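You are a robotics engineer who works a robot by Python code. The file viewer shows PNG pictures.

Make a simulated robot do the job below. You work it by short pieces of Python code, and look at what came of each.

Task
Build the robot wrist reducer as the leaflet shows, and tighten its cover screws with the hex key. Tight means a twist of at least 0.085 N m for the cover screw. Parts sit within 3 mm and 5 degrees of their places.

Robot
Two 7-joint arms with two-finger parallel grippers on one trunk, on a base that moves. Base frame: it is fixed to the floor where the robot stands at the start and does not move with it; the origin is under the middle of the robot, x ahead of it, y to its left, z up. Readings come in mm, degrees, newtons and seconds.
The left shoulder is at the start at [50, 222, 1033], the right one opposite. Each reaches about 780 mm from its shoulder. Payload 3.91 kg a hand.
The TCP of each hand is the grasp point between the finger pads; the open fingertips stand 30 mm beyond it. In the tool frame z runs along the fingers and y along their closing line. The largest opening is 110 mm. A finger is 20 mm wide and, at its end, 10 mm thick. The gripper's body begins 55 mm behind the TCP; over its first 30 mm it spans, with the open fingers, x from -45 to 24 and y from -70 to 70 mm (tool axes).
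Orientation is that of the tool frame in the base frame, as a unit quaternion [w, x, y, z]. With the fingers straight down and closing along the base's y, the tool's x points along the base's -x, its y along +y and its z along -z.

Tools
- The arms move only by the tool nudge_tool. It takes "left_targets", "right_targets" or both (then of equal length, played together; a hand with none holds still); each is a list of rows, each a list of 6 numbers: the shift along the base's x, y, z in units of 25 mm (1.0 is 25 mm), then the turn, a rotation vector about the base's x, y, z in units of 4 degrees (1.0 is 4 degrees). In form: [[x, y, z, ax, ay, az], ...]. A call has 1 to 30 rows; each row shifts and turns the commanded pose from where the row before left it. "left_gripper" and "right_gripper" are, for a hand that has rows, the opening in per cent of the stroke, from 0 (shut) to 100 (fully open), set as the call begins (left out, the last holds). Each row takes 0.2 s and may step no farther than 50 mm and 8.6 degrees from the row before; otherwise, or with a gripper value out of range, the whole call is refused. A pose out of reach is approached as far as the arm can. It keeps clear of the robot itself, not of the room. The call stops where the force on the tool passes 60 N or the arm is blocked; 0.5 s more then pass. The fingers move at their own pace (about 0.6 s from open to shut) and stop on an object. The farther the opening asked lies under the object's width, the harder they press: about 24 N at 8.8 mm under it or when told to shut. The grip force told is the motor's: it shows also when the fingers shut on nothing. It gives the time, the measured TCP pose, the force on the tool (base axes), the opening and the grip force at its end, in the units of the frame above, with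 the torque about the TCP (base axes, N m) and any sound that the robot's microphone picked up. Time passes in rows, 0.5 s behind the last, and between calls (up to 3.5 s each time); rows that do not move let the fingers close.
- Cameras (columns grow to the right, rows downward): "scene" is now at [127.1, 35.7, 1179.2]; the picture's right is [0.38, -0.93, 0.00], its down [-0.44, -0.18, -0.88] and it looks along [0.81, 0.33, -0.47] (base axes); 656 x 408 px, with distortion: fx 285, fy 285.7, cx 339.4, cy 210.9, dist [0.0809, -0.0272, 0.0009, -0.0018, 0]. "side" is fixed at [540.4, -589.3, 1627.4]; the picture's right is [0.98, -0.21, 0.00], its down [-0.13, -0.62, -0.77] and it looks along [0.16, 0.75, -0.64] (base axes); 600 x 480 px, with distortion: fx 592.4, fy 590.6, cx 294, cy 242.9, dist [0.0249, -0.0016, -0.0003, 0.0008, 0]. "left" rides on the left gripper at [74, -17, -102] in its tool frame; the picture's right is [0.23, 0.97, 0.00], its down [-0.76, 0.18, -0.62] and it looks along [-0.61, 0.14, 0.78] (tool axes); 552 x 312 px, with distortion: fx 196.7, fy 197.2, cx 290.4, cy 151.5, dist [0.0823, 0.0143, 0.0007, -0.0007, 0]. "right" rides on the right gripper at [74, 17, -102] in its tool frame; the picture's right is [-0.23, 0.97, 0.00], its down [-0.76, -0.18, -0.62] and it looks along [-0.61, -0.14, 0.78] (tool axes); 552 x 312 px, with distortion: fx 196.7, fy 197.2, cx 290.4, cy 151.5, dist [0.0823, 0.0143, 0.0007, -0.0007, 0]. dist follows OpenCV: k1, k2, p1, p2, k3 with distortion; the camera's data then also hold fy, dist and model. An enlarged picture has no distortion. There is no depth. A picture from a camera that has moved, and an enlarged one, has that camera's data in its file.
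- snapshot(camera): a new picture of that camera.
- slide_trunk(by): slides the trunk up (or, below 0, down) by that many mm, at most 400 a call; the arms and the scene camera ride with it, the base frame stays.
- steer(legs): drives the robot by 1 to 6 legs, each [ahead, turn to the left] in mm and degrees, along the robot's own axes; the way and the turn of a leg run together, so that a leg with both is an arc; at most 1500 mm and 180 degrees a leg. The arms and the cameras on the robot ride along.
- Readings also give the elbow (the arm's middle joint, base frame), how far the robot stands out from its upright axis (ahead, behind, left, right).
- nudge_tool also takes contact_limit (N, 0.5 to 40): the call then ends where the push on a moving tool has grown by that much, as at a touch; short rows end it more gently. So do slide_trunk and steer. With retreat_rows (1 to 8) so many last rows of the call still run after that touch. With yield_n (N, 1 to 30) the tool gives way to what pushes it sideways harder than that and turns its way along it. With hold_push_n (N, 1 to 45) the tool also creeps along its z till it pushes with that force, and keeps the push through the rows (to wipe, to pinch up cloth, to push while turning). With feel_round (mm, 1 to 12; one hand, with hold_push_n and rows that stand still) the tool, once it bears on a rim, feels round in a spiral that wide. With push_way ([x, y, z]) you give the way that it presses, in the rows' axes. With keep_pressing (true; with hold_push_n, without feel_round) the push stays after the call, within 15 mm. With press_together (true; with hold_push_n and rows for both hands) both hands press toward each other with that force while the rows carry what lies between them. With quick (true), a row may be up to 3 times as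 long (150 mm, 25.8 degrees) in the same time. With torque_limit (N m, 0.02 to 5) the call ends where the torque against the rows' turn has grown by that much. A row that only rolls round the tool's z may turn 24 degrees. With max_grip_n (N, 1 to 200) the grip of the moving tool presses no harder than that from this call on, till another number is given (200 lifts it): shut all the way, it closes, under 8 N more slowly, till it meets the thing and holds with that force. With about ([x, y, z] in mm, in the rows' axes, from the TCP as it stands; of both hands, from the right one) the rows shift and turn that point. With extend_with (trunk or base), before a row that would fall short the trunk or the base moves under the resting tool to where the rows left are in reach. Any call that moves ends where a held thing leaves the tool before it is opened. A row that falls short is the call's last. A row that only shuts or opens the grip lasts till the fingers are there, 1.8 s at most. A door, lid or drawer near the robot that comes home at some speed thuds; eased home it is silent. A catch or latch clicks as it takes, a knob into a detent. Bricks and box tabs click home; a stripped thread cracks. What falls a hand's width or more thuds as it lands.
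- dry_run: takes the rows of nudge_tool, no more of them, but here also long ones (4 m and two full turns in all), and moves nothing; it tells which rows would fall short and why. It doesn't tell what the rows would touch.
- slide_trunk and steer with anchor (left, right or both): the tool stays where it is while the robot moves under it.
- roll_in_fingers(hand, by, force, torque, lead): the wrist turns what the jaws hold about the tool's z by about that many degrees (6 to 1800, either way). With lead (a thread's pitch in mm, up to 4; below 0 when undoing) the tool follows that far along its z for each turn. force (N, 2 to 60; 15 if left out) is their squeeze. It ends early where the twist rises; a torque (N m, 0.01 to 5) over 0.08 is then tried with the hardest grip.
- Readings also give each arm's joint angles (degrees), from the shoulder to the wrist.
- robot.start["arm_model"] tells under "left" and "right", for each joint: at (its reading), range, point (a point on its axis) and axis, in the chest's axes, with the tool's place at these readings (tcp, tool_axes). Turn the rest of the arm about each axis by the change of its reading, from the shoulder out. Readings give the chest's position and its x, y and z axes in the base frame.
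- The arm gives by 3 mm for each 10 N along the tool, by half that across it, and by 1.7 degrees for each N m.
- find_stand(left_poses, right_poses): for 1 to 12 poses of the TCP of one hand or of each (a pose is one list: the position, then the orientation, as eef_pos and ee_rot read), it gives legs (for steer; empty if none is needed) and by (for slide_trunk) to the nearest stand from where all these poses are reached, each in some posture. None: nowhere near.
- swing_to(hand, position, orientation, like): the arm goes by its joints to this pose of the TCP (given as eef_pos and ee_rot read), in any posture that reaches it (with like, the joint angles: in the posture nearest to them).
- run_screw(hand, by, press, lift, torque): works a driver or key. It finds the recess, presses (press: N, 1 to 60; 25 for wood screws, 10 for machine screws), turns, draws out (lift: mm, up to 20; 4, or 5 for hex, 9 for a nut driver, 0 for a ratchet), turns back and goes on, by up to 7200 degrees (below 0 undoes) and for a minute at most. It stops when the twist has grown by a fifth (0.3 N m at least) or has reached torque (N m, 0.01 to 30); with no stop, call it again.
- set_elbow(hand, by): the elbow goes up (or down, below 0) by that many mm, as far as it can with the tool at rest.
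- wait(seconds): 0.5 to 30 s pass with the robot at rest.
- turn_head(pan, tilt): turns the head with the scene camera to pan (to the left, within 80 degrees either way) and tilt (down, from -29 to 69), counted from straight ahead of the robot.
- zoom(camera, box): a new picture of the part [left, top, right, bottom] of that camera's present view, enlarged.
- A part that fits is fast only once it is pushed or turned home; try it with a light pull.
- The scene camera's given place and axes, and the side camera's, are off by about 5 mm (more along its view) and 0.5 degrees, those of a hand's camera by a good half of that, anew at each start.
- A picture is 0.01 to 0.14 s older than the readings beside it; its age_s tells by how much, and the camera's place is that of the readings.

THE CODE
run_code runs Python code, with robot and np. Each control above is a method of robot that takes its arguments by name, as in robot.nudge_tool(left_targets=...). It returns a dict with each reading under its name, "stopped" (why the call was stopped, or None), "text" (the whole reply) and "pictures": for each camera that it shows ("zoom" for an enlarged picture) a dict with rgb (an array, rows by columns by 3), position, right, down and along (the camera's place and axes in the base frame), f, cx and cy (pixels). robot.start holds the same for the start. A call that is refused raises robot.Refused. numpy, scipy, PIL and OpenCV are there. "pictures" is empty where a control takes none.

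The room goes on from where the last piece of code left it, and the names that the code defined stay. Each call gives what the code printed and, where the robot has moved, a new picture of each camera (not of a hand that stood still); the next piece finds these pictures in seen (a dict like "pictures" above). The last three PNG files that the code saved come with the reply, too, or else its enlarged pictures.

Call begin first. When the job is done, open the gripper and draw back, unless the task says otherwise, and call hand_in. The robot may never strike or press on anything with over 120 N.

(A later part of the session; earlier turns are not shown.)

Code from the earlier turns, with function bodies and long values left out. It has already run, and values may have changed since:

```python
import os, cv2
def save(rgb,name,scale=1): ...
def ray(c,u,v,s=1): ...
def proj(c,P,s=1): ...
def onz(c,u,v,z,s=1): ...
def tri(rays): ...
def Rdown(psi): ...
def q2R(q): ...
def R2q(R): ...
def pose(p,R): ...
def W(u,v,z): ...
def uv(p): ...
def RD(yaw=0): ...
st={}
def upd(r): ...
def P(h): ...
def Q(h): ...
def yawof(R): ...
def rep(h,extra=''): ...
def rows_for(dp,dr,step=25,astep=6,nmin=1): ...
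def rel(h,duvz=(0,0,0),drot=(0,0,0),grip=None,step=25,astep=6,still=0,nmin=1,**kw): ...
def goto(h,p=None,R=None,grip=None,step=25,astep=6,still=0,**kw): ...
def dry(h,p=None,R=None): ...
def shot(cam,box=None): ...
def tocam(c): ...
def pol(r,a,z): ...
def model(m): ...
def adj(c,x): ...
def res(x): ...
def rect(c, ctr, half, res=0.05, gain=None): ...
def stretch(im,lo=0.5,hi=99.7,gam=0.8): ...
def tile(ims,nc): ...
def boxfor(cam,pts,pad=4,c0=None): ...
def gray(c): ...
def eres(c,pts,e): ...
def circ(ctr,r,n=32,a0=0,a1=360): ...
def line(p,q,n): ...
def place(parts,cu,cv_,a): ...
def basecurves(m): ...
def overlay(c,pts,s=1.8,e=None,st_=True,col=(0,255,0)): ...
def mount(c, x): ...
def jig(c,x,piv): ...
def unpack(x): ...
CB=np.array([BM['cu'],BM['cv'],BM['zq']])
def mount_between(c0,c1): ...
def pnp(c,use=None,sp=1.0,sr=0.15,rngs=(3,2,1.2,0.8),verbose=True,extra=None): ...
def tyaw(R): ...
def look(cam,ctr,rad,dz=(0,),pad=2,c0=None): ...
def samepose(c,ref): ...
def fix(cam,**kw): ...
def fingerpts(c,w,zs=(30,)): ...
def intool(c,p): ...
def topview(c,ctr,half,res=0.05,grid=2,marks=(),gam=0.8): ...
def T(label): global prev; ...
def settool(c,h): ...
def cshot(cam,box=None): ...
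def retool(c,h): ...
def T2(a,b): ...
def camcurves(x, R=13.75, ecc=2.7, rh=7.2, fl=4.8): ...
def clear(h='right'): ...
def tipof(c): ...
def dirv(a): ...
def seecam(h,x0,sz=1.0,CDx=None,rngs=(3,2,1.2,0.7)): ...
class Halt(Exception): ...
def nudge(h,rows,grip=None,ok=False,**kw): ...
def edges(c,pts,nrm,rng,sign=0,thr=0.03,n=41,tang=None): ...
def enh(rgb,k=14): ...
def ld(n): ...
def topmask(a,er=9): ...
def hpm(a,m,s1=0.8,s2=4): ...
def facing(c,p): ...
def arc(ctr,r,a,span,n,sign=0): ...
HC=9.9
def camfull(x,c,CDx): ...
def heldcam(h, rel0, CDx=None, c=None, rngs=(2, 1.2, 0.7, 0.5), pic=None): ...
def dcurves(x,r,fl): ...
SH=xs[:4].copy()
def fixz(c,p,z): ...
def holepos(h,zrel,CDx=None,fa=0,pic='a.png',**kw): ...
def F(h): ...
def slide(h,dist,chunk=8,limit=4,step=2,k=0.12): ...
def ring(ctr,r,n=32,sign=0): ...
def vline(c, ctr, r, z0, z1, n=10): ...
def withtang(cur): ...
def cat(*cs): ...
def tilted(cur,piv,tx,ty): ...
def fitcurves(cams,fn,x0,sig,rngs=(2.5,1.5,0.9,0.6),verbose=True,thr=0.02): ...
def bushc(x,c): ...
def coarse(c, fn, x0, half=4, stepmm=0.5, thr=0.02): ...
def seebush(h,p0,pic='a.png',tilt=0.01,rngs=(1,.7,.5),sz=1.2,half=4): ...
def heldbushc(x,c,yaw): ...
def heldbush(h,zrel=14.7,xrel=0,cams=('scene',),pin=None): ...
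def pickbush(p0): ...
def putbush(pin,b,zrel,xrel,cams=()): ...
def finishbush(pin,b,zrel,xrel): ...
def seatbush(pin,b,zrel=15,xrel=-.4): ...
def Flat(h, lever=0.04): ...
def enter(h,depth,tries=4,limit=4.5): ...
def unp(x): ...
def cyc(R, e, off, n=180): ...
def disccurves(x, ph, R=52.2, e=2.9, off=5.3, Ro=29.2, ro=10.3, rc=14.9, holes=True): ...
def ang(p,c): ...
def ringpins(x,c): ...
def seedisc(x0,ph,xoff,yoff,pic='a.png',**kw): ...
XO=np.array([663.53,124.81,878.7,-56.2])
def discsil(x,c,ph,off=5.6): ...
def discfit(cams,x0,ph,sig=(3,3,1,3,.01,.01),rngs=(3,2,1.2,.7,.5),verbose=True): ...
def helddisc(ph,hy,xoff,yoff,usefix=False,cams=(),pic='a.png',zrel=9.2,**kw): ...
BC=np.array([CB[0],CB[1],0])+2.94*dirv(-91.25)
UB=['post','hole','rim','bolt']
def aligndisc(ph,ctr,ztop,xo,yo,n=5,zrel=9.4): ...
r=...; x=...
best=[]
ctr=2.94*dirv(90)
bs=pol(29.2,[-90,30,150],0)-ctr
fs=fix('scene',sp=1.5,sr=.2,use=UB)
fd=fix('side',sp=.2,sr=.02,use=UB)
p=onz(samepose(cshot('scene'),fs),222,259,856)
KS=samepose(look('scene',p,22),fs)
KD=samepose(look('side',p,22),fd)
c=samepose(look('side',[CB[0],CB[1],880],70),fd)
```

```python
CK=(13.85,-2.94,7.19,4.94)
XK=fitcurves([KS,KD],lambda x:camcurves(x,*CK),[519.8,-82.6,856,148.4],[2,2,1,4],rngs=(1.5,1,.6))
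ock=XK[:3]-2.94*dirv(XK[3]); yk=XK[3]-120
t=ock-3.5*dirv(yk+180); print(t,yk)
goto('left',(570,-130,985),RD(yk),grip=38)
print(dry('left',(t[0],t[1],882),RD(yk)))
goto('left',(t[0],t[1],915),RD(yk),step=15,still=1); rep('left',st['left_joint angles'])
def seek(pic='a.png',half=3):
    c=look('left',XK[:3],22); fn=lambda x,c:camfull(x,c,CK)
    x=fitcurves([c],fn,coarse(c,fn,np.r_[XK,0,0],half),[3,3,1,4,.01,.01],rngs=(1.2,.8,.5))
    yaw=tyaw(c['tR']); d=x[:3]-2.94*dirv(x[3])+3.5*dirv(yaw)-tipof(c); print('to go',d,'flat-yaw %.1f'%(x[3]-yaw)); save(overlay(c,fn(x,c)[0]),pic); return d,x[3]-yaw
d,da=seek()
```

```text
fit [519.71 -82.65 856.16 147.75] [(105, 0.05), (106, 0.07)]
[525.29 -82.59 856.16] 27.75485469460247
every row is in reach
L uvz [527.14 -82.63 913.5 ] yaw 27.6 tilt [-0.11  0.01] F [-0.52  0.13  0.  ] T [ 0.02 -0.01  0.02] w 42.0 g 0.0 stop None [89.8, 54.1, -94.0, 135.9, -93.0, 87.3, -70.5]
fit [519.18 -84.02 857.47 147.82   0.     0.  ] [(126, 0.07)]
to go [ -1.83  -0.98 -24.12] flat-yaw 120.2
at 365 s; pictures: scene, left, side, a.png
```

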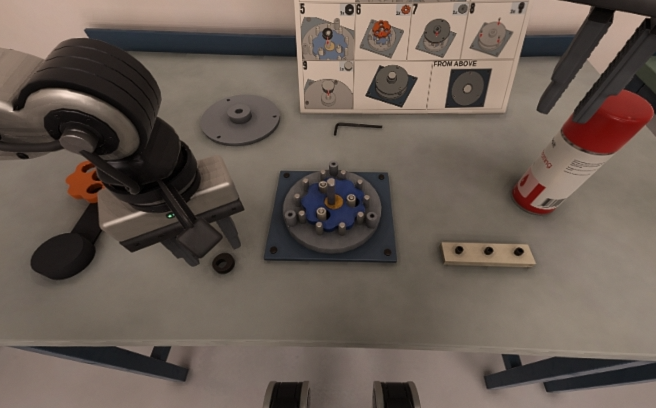

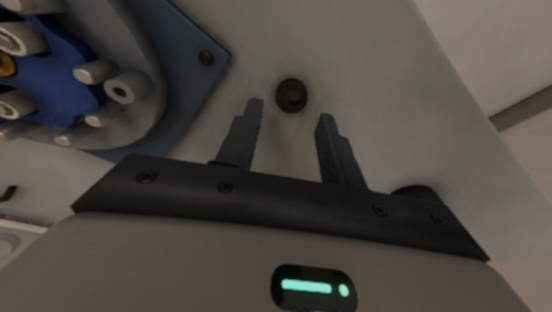

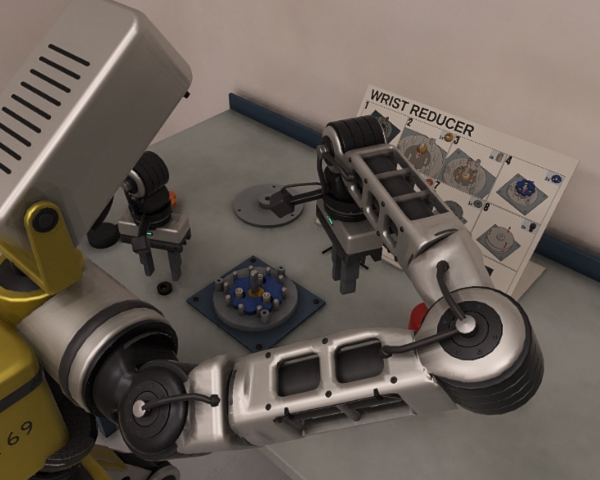

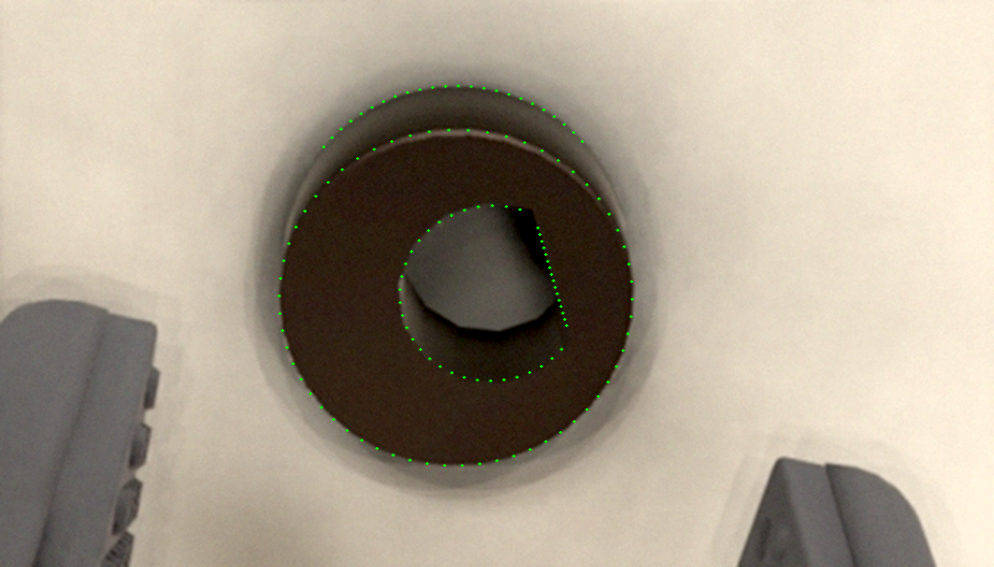

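```python
rel('left',(d[0],d[1],d[2]+2),step=6,contact_limit=4,still=1)
for i in range(3):
    d,da=seek()
    if i>0 and abs(d@dirv(yk))<0.5 and 7.8<d[2]<9.3: break
    rel('left',(.7*d[0],.7*d[1],d[2]-8.6),step=3,contact_limit=3,still=1,ok=True); rep('left')
d,da=seek()
rel('left',grip=0,nmin=3); rep('left')
r0=np.r_[-3.5*dirv(yk)[:2],d[2],120]
c,x,r0=heldcam('left',r0,CDx=CK)
rel('left',(0,0,4),step=2,still=2); upd(robot.wait(seconds=2))
c,x,r0=heldcam('left',r0,CDx=CK,pic='a.png'); rep('left')
```

```text
fit [518.9  -84.19 857.02 148.07   0.     0.  ] [(130, 0.06)]
to go [ 0.17 -0.33 -1.86] flat-yaw 120.5
L uvz [524.68 -83.82 880.9 ] yaw 27.6 tilt [-0.11  0.01] F [ 0.2  0.1 -0.3] T [-0.01 -0.01 -0.02] w 42.0 g 0.1 stop None 
fit [519.27 -83.94 856.19 147.81   0.     0.  ] [(129, 0.06)]
to go [ 0.07 -0.23  8.44] flat-yaw 120.2
fit [519.25 -83.97 856.23 147.93   0.     0.  ] [(130, 0.05)]
to go [ 0.06 -0.25  8.47] flat-yaw 120.3
L uvz [524.76 -83.88 880.8 ] yaw 27.9 tilt [-0.12 -0.11] F [-0.42 -0.93  0.3 ] T [ 0.02 -0.03  0.03] w 26.7 g 23.7 stop None 
held: centre-tip [-3.13 -1.69  9.65] flat-yaw 121.3 tilt [-0.04  1.98] w 26.7 t 368.7
held: centre-tip [-3.09 -1.62  9.49] flat-yaw 121.3 tilt [-0.88  1.6 ] w 26.7 t 371.6
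L uvz [523.76 -84.76 884.7 ] yaw 27.9 tilt [-0.12 -0.11] F [-0.77  0.3  -0.2 ] T [-0.04  0.    0.  ] w 26.7 g 23.8 stop None
at 372 s; pictures: scene, left, side, a.png
```

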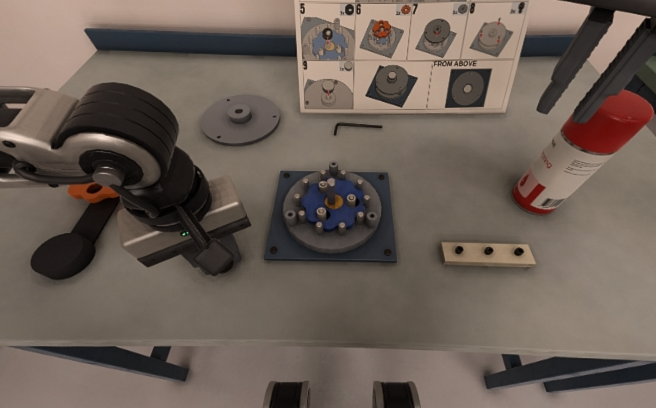

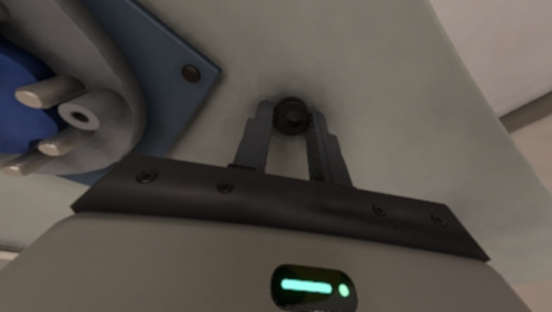

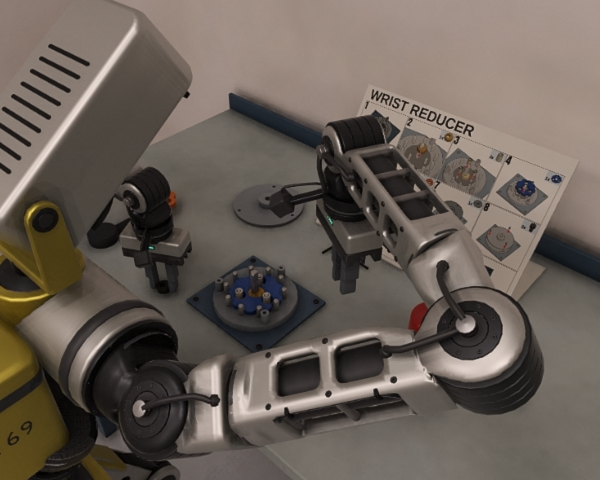

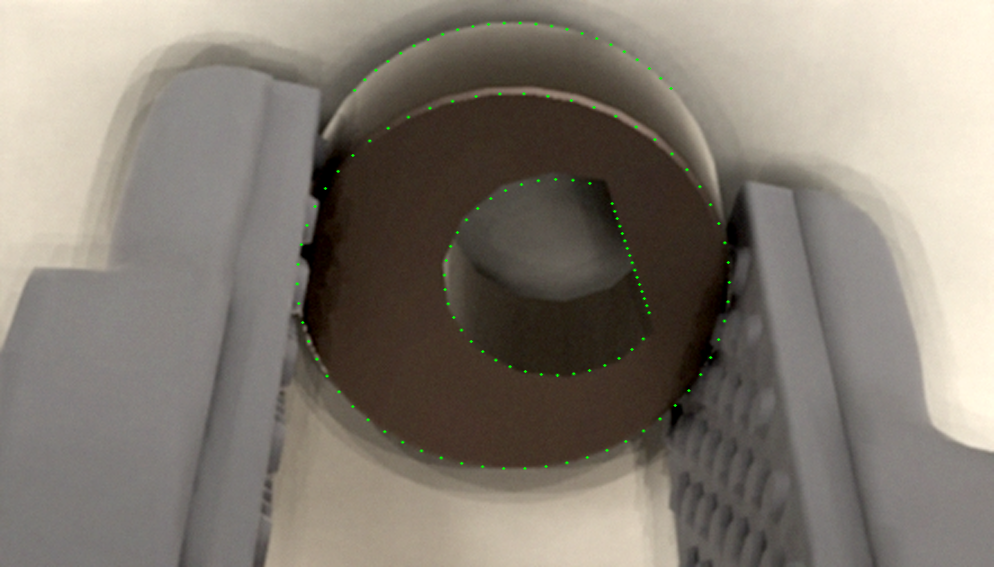

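```python
rel('left',(0,0,25),step=8); rel('left',(20,0,0),(0,0,60),step=8,astep=4); rel('left',(0,0,65),step=8)
yt=-91.4-120.4+360
t=SH[:3]-2.94*dirv(-91.4)+3.5*dirv(yt)
goto('left',(t[0],t[1],974),RD(yt),step=10,astep=4,still=2); rep('left',st['left_joint angles'])
def heldk(zrel=8.5,cams=('scene','side'),tilt=1.0):
    f=fix('left',verbose=False,use=UB); yaw=tyaw(f['tR']); oc=tipof(f)-3.5*dirv(yaw)+[0,0,zrel]; a=yaw+120.4
    cs_=[samepose(look('left',oc-[0,0,4],21),f)]
    for n in cams: cs_.append(samepose(look(n,oc-[0,0,10],24,(-12,12)),fix(n,verbose=False,sp=1.5 if n=='scene' else .2,sr=.2 if n=='scene' else .02,use=UB)))
    fn=lambda x,c:camfull(x,c,CK)
    x=fitcurves(cs_,fn,np.r_[oc+2.94*dirv(a),a,0,0],[1,1,.7,2,tilt,tilt],rngs=(1,.7,.5))
    d=x[:3]-2.94*dirv(x[3])-tipof(f)
    print('in hand x %.2f y %.2f z %.2f'%(-d@dirv(yaw),d@dirv(yaw+90),d[2]),'to shaft',SH[:2]-x[:2],'da %.1f'%((SH[3]-x[3]+180)%360-180),'gap %.1f'%(x[2]-HC-SH[2]))
    save(tile([cv2.resize(overlay(c,fn(x,c)[0],1.0),None,fx=400/c['rgb'].shape[0],fy=400/c['rgb'].shape[0]) for c in cs_],2),'a.png'); return x
x=heldk()
```

```text
L uvz [ 608.95 -231.32  974.  ] yaw 148.3 tilt [0.25 0.38] F [-0.15 -0.38 -0.8 ] T [ 0.02 -0.04  0.03] w 26.7 g 23.8 stop None [98.5, 20.0, -90.2, 104.2, -81.8, 90.9, 52.6]
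fit [ 611.71 -235.31  949.79  269.15   -0.2    -0.31] [(129, 0.06), (94, 0.06), (40, 0.16)]
in hand x 3.28 y 0.10 z 8.71 to shaft [-0.71 -0.06] da -0.6 gap 15.4
at 382 s; pictures: scene, left, side, a.png
```

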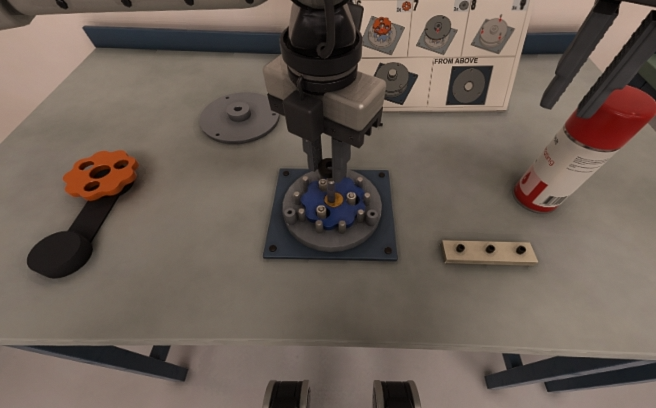

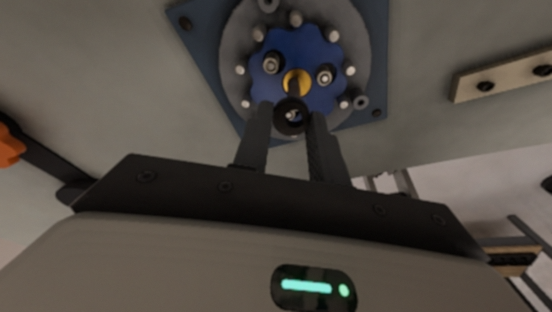

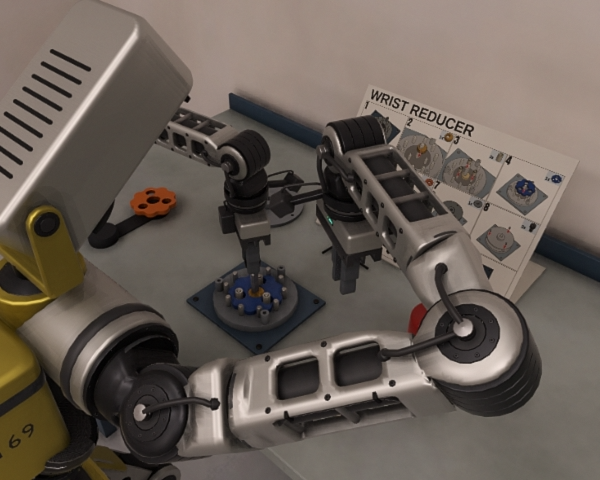

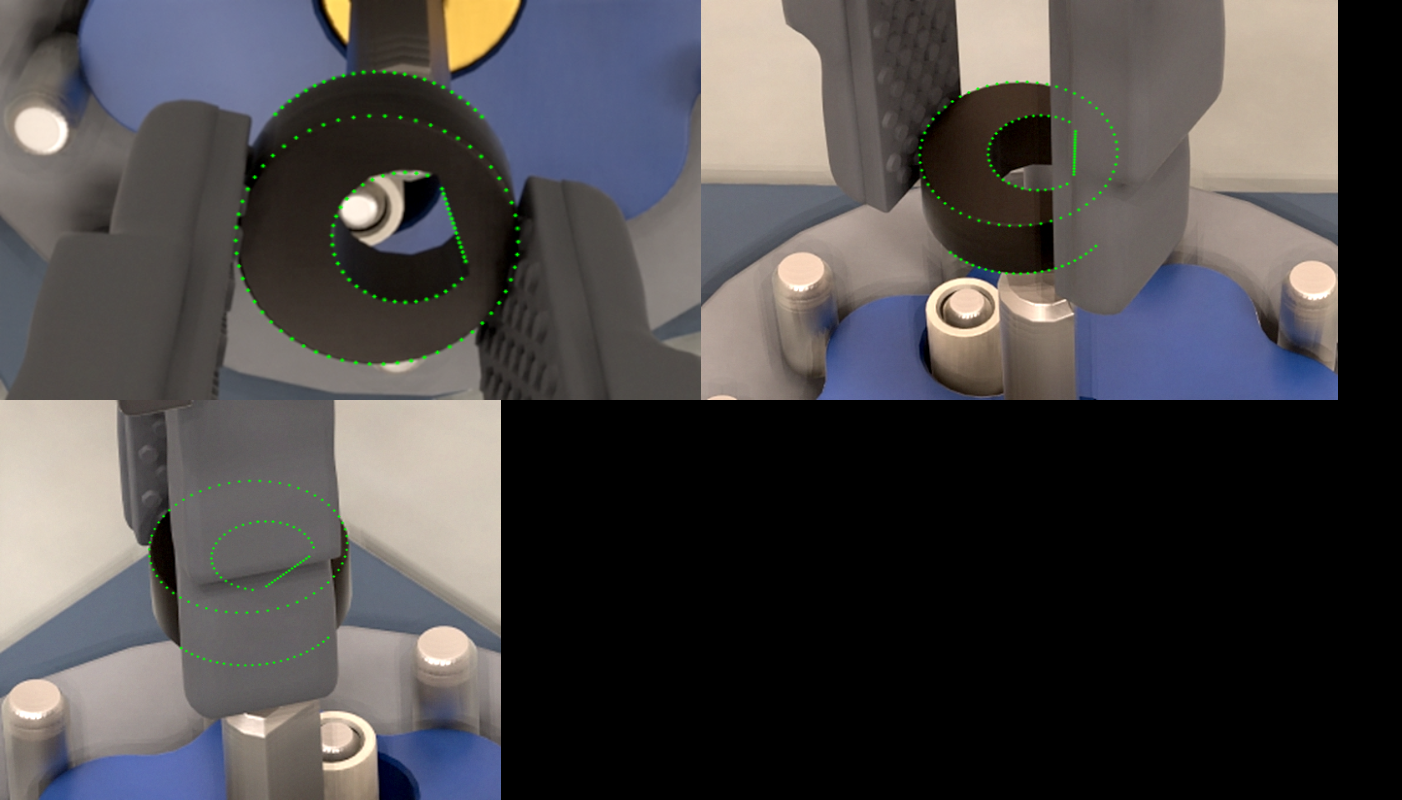

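```python
for i in range(5):
    e=SH[:2]-x[:2]; gap=x[2]-HC-SH[2]; da=(SH[3]-x[3]+180)%360-180
    if gap<3.2 and np.linalg.norm(e)<0.5: break
    g=0.8
    rel('left',(g*e[0],g*e[1],min(0,2-gap) if gap>3 else 0),(0,0,.6*da),step=4,contact_limit=4,still=1); x=heldk(8.7,('scene',))
if np.linalg.norm(SH[:2]-x[:2])<0.8 and enter('left',gap+11):
    x=heldk(8.7,('scene',))
    if slide('left',x[2]-888-2.5,chunk=8,limit=5):
        rel('left',(0,0,-4),step=0.7,contact_limit=3.5,still=2,ok=True); rep('left')
    x=heldk(8.7,('scene',)); print(x)
```

```text
fit [ 612.16 -234.49  936.64  269.08   -0.36   -0.5 ] [(129, 0.08), (92, 0.07)]
in hand x 3.24 y 0.16 z 8.73 to shaft [-1.16 -0.88] da -0.5 gap 2.2
fit [ 611.08 -235.57  936.12  268.31    0.06   -0.01] [(130, 0.07), (84, 0.08)]
in hand x 3.26 y 0.12 z 8.54 to shaft [-0.08  0.2 ] da 0.2 gap 1.7
L uvz [ 607.36 -231.65  948.1 ] yaw 147.7 tilt [0.19 0.28] F [-0.23 -0.32  0.  ] T [-0.02 -0.02 -0.02] w 26.7 g 23.9 stop None 
fit [ 610.69 -235.35  923.88  267.48    0.04   -0.02] [(129, 0.07), (85, 0.1)]
in hand x 3.34 y 0.14 z 8.72 to shaft [ 0.31 -0.02] da 1.1 gap -10.6
L uvz [ 608.15 -232.09  938.5 ] yaw 147.7 tilt [0.19 0.28] F [-0.49  0.35  0.  ] T [ 0.03 -0.03  0.  ] w 26.7 g 24.1 stop None 
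L uvz [ 607.41 -231.57  932.9 ] yaw 147.9 tilt [0.35 0.32] F [2.98 1.92 0.7 ] T [ 0.04 -0.09  0.  ] w 26.7 g 24.0 stop None 
L uvz [ 608.2  -232.01  924.9 ] yaw 147.7 tilt [0.19 0.28] F [-0.3   0.09  0.1 ] T [-0.    0.03  0.  ] w 26.7 g 24.3 stop None 
L uvz [ 608.16 -231.73  915.5 ] yaw 147.7 tilt [0.19 0.28] F [-1.06 -0.1  -0.6 ] T [ 0.03  0.   -0.01] w 26.7 g 24.4 stop None 
L uvz [ 608.78 -230.7   915.  ] yaw 147.7 tilt [0.19 0.28] F [-0.05 -0.58 -0.6 ] T [ 0.05  0.01 -0.02] w 26.7 g 23.8 stop None 
STOPPED stopped in row 8 (left hand): the force on the tool changed by as much as was asked; the commanded pose now lies on the row's line, as far along as the tool got
L uvz [ 607.16 -230.89  911.9 ] yaw 147.7 tilt [0.19 0.28] F [ 0.82 -0.22 -0.2 ] T [-0.02  0.01  0.02] w 26.7 g 24.2 stop stopped in row 8 (left hand): the force on the tool changed by as much as was asked; the commanded pose now lies on the row's line, as far along as the tool got 
fit [ 611.12 -235.1   888.29  269.15   -0.09    0.06] [(116, 0.12), (71, 0.1)]
in hand x 3.36 y 0.13 z 8.68 to shaft [-0.13 -0.27] da -0.6 gap -46.1
[ 611.12 -235.1   888.29  269.15   -0.09    0.06]
at 397 s; pictures: scene, left, side, a.png
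```

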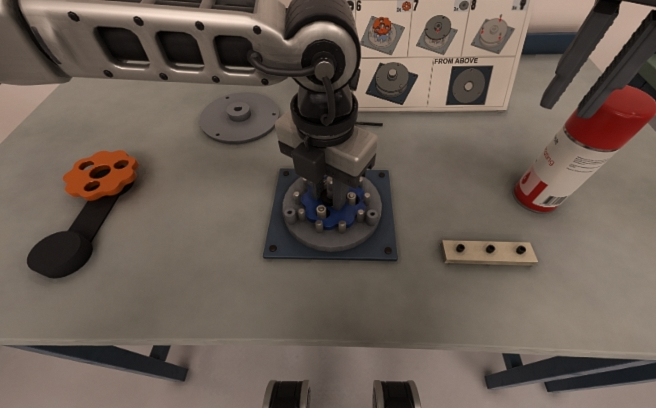

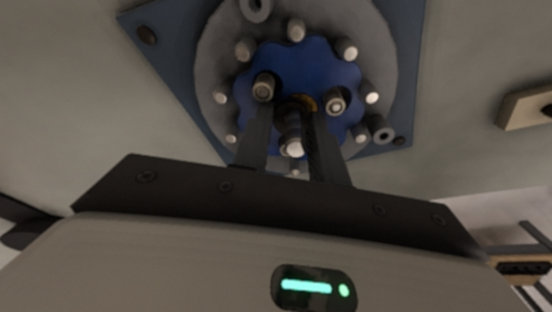

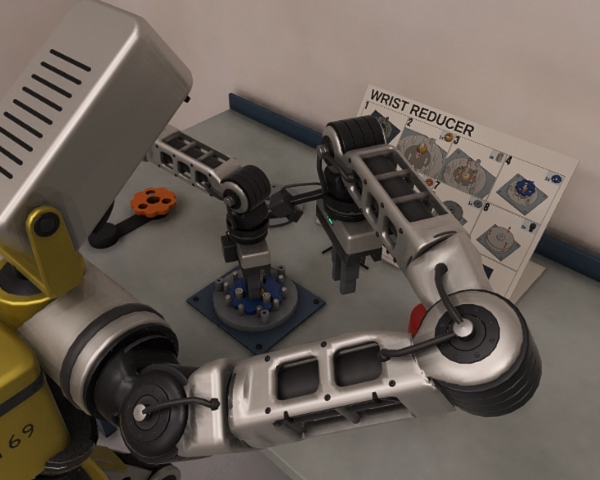

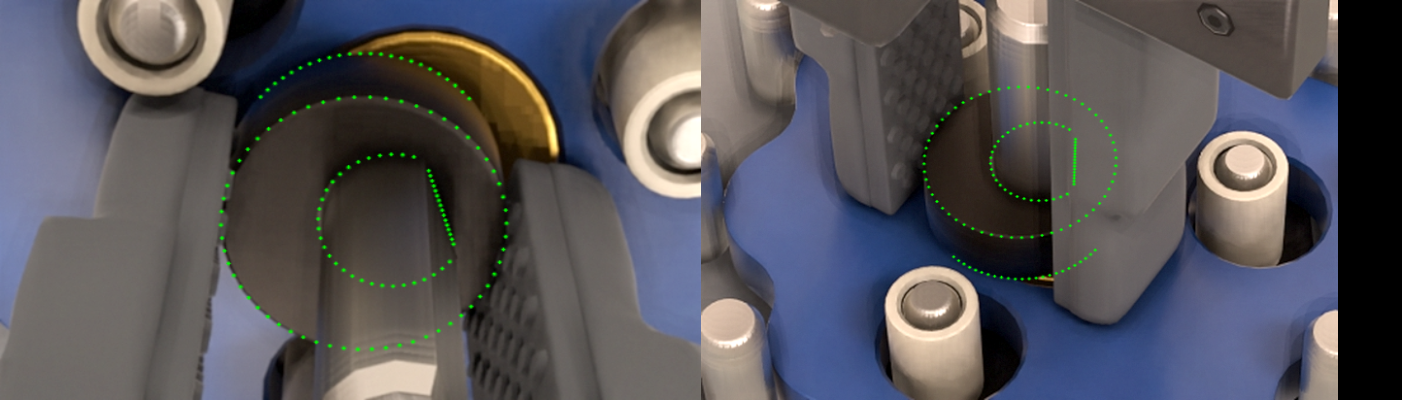

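```python
rel('left',grip=29.5,nmin=3); rep('left')
rel('left',(0,0,15),step=3,contact_limit=5); rel('left',(0,0,55),step=10)
goto('left',(630,-50,985),RD(90),grip=100)
c=samepose(look('side',[CB[0],CB[1],880],70),fix('side',sp=.2,sr=.02,use=UB)); save(c['rgb'],'b.png',1.4)
goto('left',(664,123,940),RD(87.8),still=1); rep('left',st['left_joint angles'])
c,x,d,da=seedisc(XO,20,-2.4,-0.5)
rel('left',(d[0],d[1],d[2]+4),(0,0,da+144),step=8,contact_limit=4,still=1)
for i in range(4):
    c,x,d,da=seedisc(XO,20,-2.4,-0.5)
    if i>0 and abs(d@dirv(87.8))<0.35 and abs(da+144)<0.3 and abs(d[2]-8.8)<0.6: break
    rel('left',(.8*d[0],.8*d[1],d[2]-8.8),(0,0,.8*(da+144)),step=4,contact_limit=4,still=1); rep('left')
c,x,d,da=seedisc(XO,20,-2.4,-0.5)
```

```text
L uvz [ 607.1  -230.97  911.9 ] yaw 147.7 tilt [0.19 0.28] F [-0.06 -0.08  0.8 ] T [ 0.02 -0.01  0.01] w 32.4 g 0.0 stop None 
pnp side [ 0.    0.05  0.01  0.01 -0.    0.  ] n 243 med 0.15 
L uvz [662.62 123.55 941.4 ] yaw 87.9 tilt [0. 0.] F [-0.21  0.4   0.7 ] T [-0.    0.03  0.  ] w 110.1 g 0.1 stop None [90.1, 69.5, -87.1, 97.3, -89.6, 93.0, -64.2]
fit [663.27 122.81 878.66 -56.4    0.    -0.  ] [(143, 0.1)]
to go [ -0.72  -3.49 -30.67] hole-yaw -144.18
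fit [662.66 123.18 878.44 -56.45   0.     0.  ] [(143, 0.09)]
to go [ 0.61  1.3  -3.36] hole-yaw -143.71
L uvz [663.27 120.87 903.  ] yaw 87.4 tilt [0. 0.] F [ 0.29  0.41 -0.1 ] T [-0.04  0.01  0.  ] w 110.1 g 0.1 stop None 
fit [662.06 122.65 878.14 -56.29   0.    -0.  ] [(143, 0.1)]
to go [-0.7  -0.16  8.25] hole-yaw -143.65
L uvz [663.52 120.19 901.2 ] yaw 87.8 tilt [0.1  0.05] F [-0.52  0.13  0.1 ] T [-0.01  0.01  0.01] w 110.1 g 0.0 stop None 
fit [663.27 122.18 878.95 -56.36   0.     0.  ] [(143, 0.09)]
to go [ 0.24 -0.02  9.65] hole-yaw -144.21
L uvz [663.28 120.37 902.2 ] yaw 87.8 tilt [0.1  0.05] F [ 0.03 -0.64 -0.9 ] T [ 0.04 -0.    0.02] w 110.1 g 0.0 stop None 
fit [663.23 123.58 878.44 -56.41   0.    -0.  ] [(143, 0.09)]
to go [-0.57 -0.18  8.91] hole-yaw -144.25
fit [663.23 123.57 878.45 -56.42   0.    -0.  ] [(143, 0.08)]
to go [-0.57 -0.19  8.91] hole-yaw -144.25
at 409 s; pictures: scene, left, side, b.png, a.png
```

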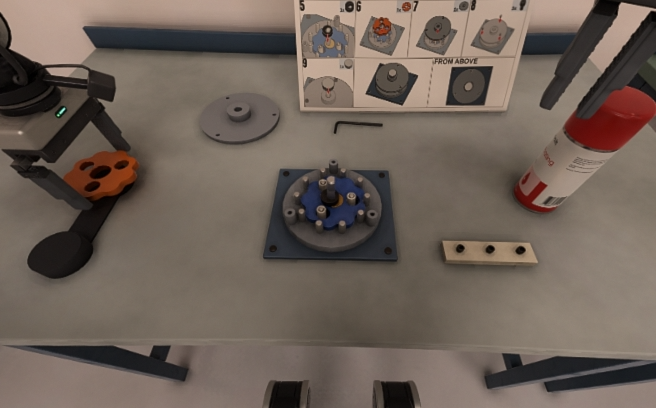

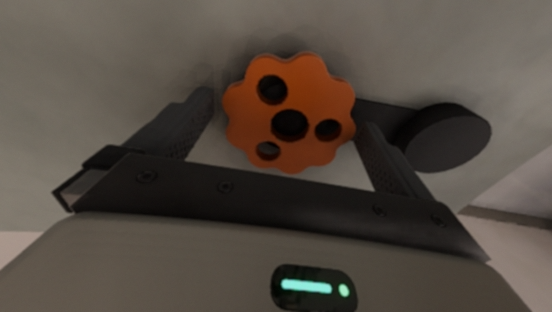

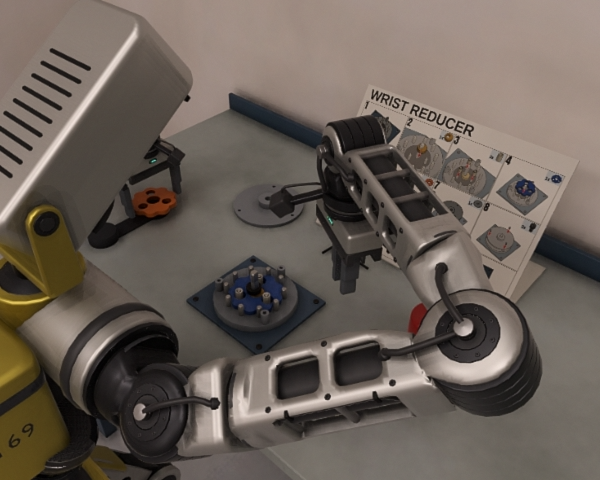

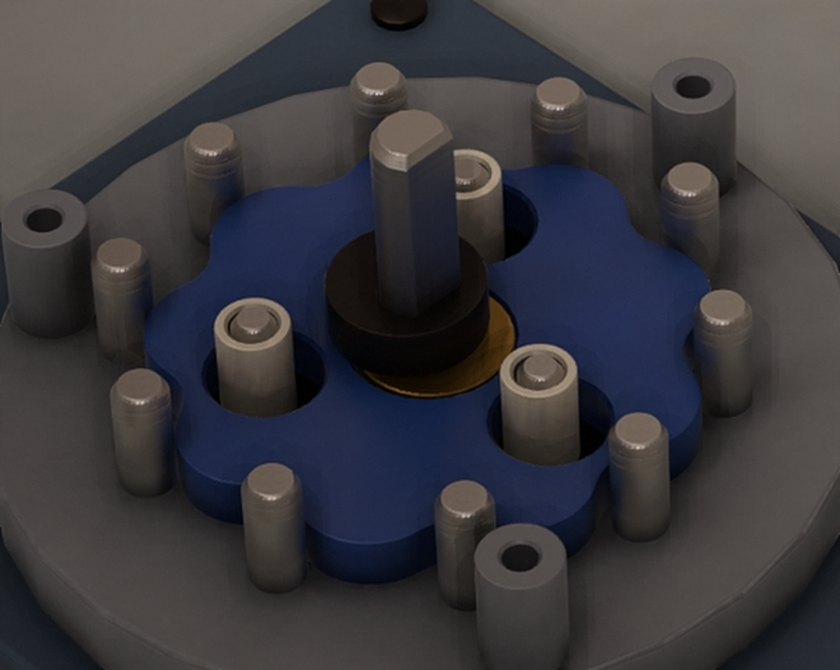

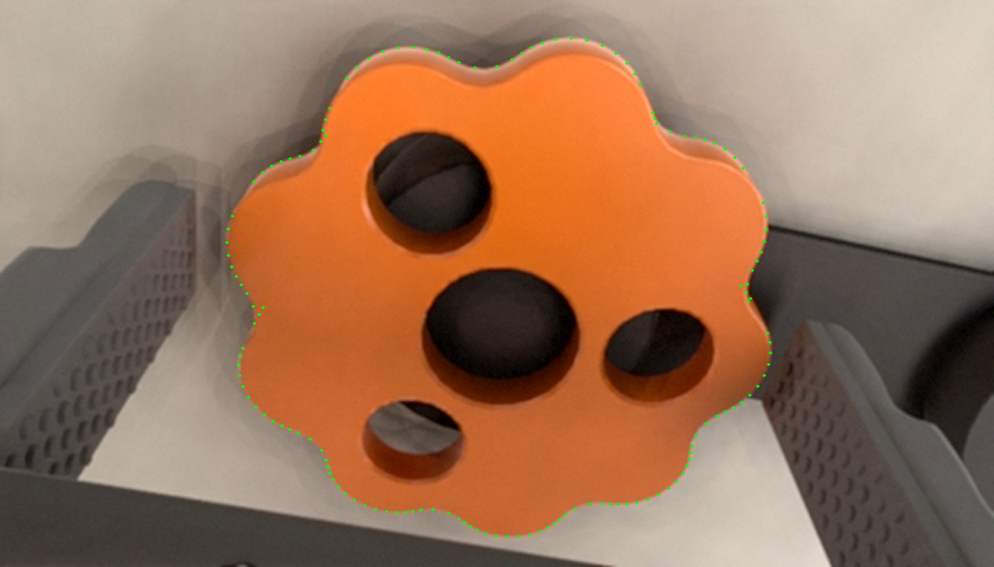

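```python
rel('left',grip=0,nmin=3); rep('left')
rel('left',(0,0,4),step=2,still=3); rep('left')
x,c0=helddisc(20,-144,-2.4,-.5,zrel=8.9)
assert abs(x[4])<1.5 and abs(x[5])<1.5 and st['left_grip_width']>95
rel('left',(0,0,10),step=3)
goto('left',(615,-80,915),RD(52.95),step=7,astep=2); helddisc(20,-144,-2.4,-.5,pic=None,zrel=8.9)
rel('left',(0,0,55),step=5)
tgt=np.array([CB[0],CB[1],0])+2.2*dirv(142.75)
goto('left',(tgt[0],tgt[1],970),RD(52.95),step=7,still=2); rep('left')
OC=np.array([CB[0],CB[1],0])+2.94*dirv(88.75)
x=aligndisc(20,OC,902,-2.2,-.5,n=6,zrel=9.1)
```

```text
L uvz [663.28 120.37 902.3 ] yaw 87.8 tilt [0.1  0.05] F [-0.58 -0.81  0.3 ] T [-0.02 -0.06 -0.02] w 97.2 g 24.1 stop None 
L uvz [662.82 120.58 905.2 ] yaw 87.8 tilt [0.1  0.05] F [-0.25  0.67 -3.2 ] T [-0.01 -0.01 -0.01] w 97.2 g 24.3 stop None 
fit [662.66 123.32 881.08 -56.4    0.02   0.09] [(144, 0.1)]
in hand: x -2.30 y -0.47 z 8.70 hole-yaw -144.21 tilt [0.02 0.09] w 97.2
fit [614.93 -78.05 891.03 -90.93   0.37  -0.11] [(143, 0.08)]
in hand: x -2.28 y -0.44 z 8.58 hole-yaw -144.20 tilt [ 0.37 -0.11] w 97.2
L uvz [ 609.23 -234.35  971.  ] yaw 52.8 tilt [-0.03  0.23] F [-0.95 -0.3  -3.9 ] T [-0.01  0.02  0.  ] w 97.2 g 24.2 stop None 
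fit [ 610.92 -232.58  947.12  -91.35   -0.1     0.34] [(144, 0.14), (138, 0.08)]
in hand: x -2.13 y -0.65 z 9.32 hole-yaw -144.16 tilt [-0.1   0.34] w 97.2
err [0.29 0.17] 0.10 z 947.1191781697942
fit [ 611.77 -231.78  900.49  -91.4    -0.13    0.28] [(143, 0.11), (139, 0.06)]
in hand: x -2.27 y -0.48 z 9.06 hole-yaw -144.17 tilt [-0.13  0.28] w 97.2
err [-0.56 -0.63] 0.15 z 900.4942260524275
fit [ 610.83 -231.77  902.77  -91.34   -0.13    0.38] [(143, 0.12), (139, 0.08)]
in hand: x -2.22 y -0.58 z 9.27 hole-yaw -144.19 tilt [-0.13  0.38] w 97.2
err [ 0.38 -0.64] 0.09 z 902.7709847457912
fit [ 611.13 -232.81  902.63  -91.35   -0.02    0.3 ] [(143, 0.11), (139, 0.06)]
in hand: x -2.21 y -0.57 z 9.10 hole-yaw -144.12 tilt [-0.02  0.3 ] w 97.2
err [0.08 0.4 ] 0.10 z 902.6285952627185
fit [ 611.1  -232.74  902.6   -91.35   -0.03    0.27] [(144, 0.1), (139, 0.06)]
in hand: x -2.21 y -0.56 z 9.09 hole-yaw -144.16 tilt [-0.03  0.27] w 97.2
err [0.11 0.33] 0.10 z 902.6001864835694
err [0.11 0.33] 0.10071969451850293
at 432 s; pictures: scene, left, side, a.png, b.png
```

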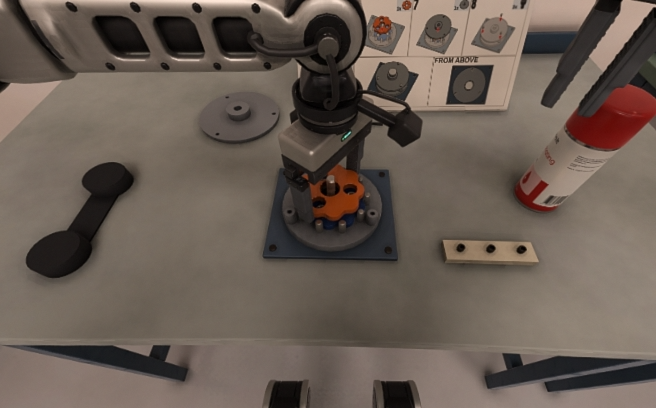

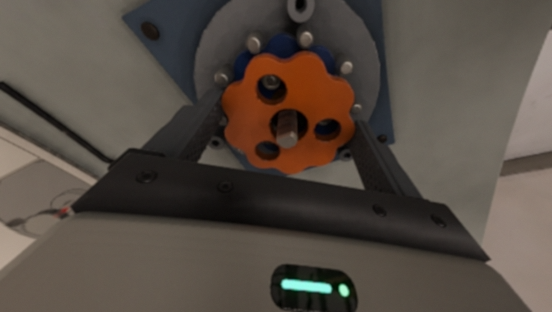

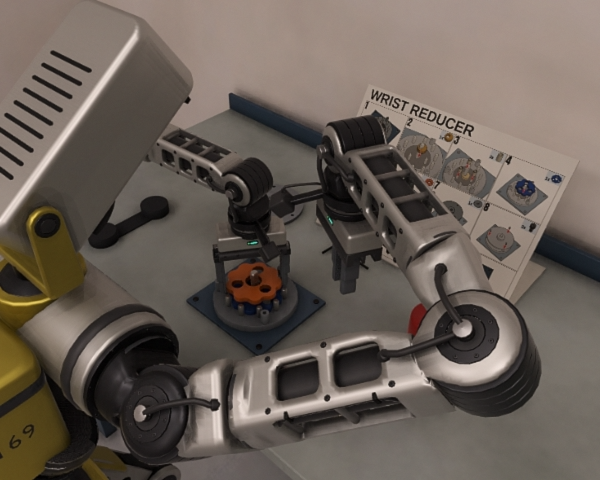

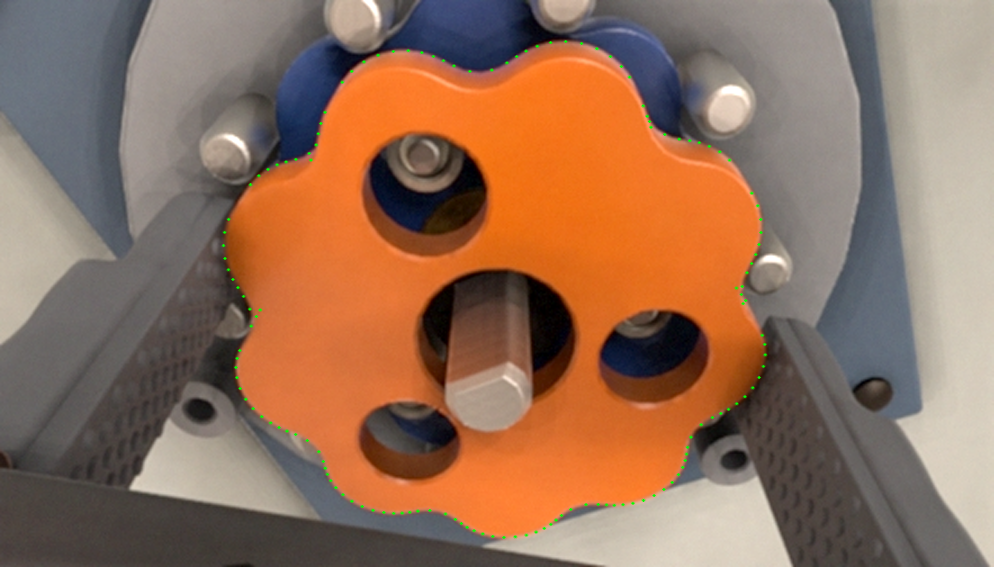

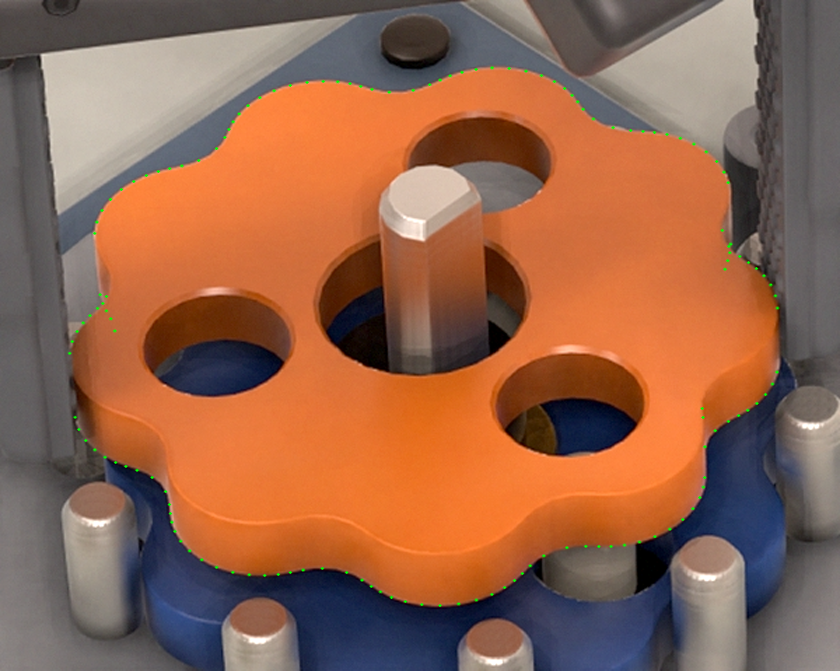

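```python
r=rel('left',(0.05,0.2,-9),step=0.7,contact_limit=3,still=3,ok=True); rep('left')
x,c0=helddisc(20,-144,-2.2,-.5,usefix=True,cams=('side',),use=UB,zrel=9.1); print(OC[:2]-x[:2])
if not r['stopped']:
    r=rel('left',(0,0,-(x[2]-888)-2),step=0.7,contact_limit=4,still=3,ok=True); rep('left')
    x,c0=helddisc(20,-144,-2.2,-.5,usefix=True,cams=('side',),use=UB,zrel=9.1); print(OC[:2]-x[:2])
```

```text
L uvz [ 609.42 -234.61  917.9 ] yaw 52.8 tilt [-0.03  0.23] F [ 0.34  0.13 -4.  ] T [0.01 0.   0.01] w 97.2 g 24.3 stop None 
fit [ 610.79 -232.61  894.05  -91.37   -0.1     0.33] [(144, 0.12), (130, 0.06)]
in hand: x -2.25 y -0.57 z 9.12 hole-yaw -144.19 tilt [-0.1   0.33] w 97.2
[0.42 0.2 ]
STOPPED stopped in row 13 (left hand): the force on the tool changed by as much as was asked; the commanded pose now lies on the row's line, as far along as the tool got
L uvz [ 608.55 -234.1   913.8 ] yaw 52.8 tilt [0.1  0.13] F [ 0.03  0.72 -2.6 ] T [-0.06 -0.   -0.01] w 97.2 g 23.8 stop stopped in row 13 (left hand): the force on the tool changed by as much as was asked; the commanded pose now lies on the row's line, as far along as the tool got 
fit [ 611.42 -232.79  888.28  -91.3    -0.21    0.17] [(143, 0.1), (129, 0.07)]
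in hand: x -2.30 y -0.48 z 9.04 hole-yaw -144.12 tilt [-0.21  0.17] w 97.2
[-0.22  0.38]
at 438 s; pictures: scene, left, side, a.png, b.png
```

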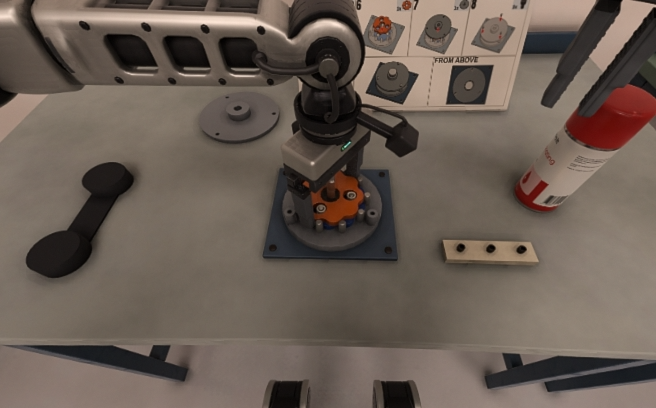

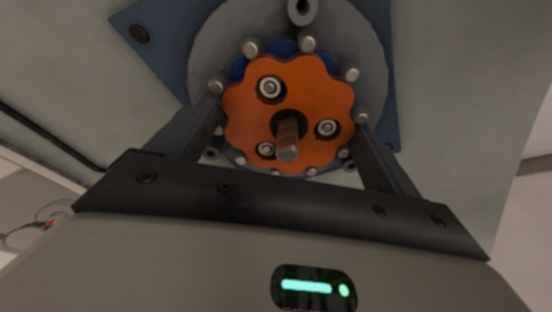

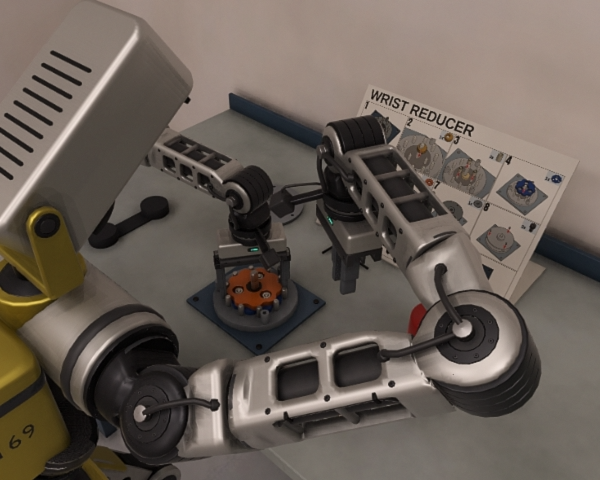

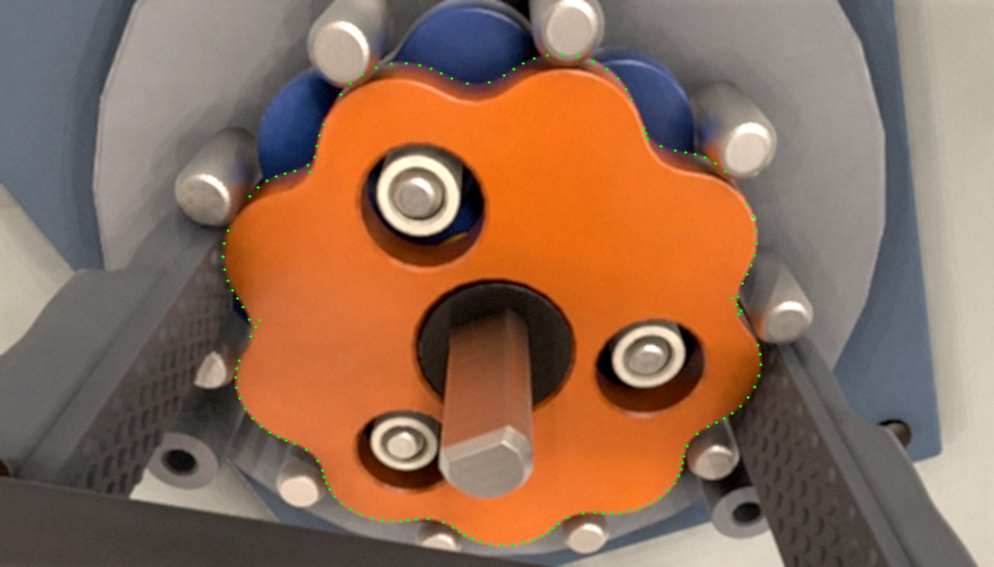

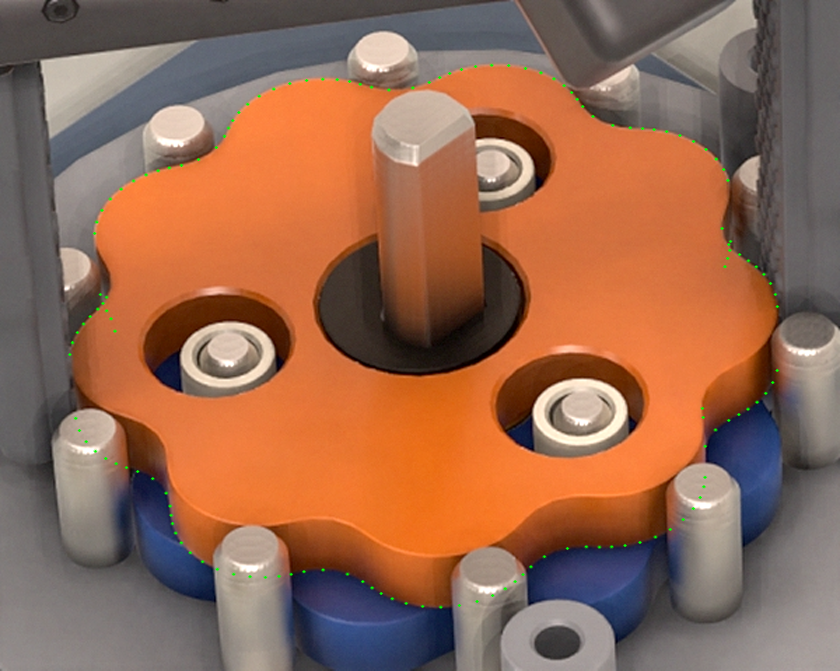

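```python
rel('left',grip=93,nmin=3); rep('left')
rel('left',(0,0,15),step=3,contact_limit=5); rel('left',(0,0,60),step=10)
fl_=fix('left',use=UB); LB=samepose(look('left',[CB[0],CB[1],860],125),fl_)
goto('left',(700,-60,1010),RD(30),grip=55)
fs=fix('scene',sp=1.5,sr=.2,use=UB); fd=fix('side',sp=.2,sr=.02,use=UB)
SB=samepose(look('scene',[CB[0],CB[1],855],125,(0,20)),fs); DBs=samepose(look('side',[CB[0],CB[1],855],125,(0,20)),fd)
CS=samepose(look('scene',[843,-45,855],82,(0,12)),fs)
save(CS['rgb'],'a.png',1.6); save(DBs['rgb'],'b.png',1.6); save(SB['rgb'],'c.png',1.6)
```

```text
L uvz [ 608.55 -234.1   913.7 ] yaw 52.8 tilt [0.1  0.13] F [-0.01 -0.36 -0.1 ] T [-0.    0.01  0.01] w 102.1 g 0.1 stop None 
pnp left [ 1.26  0.77 -1.28  0.06 -0.12  0.06] n 235 med 0.14 ('tcp', array([ 609.87, -234.58,  989.01]), 'yaw 52.81')
pnp scene [ 0.01  0.12  0.48 -0.02 -0.02  0.  ] n 309 med 0.15 
pnp side [ 0.    0.04  0.    0.01 -0.    0.  ] n 241 med 0.16
at 444 s; pictures: scene, left, side, a.png, b.png, c.png
```

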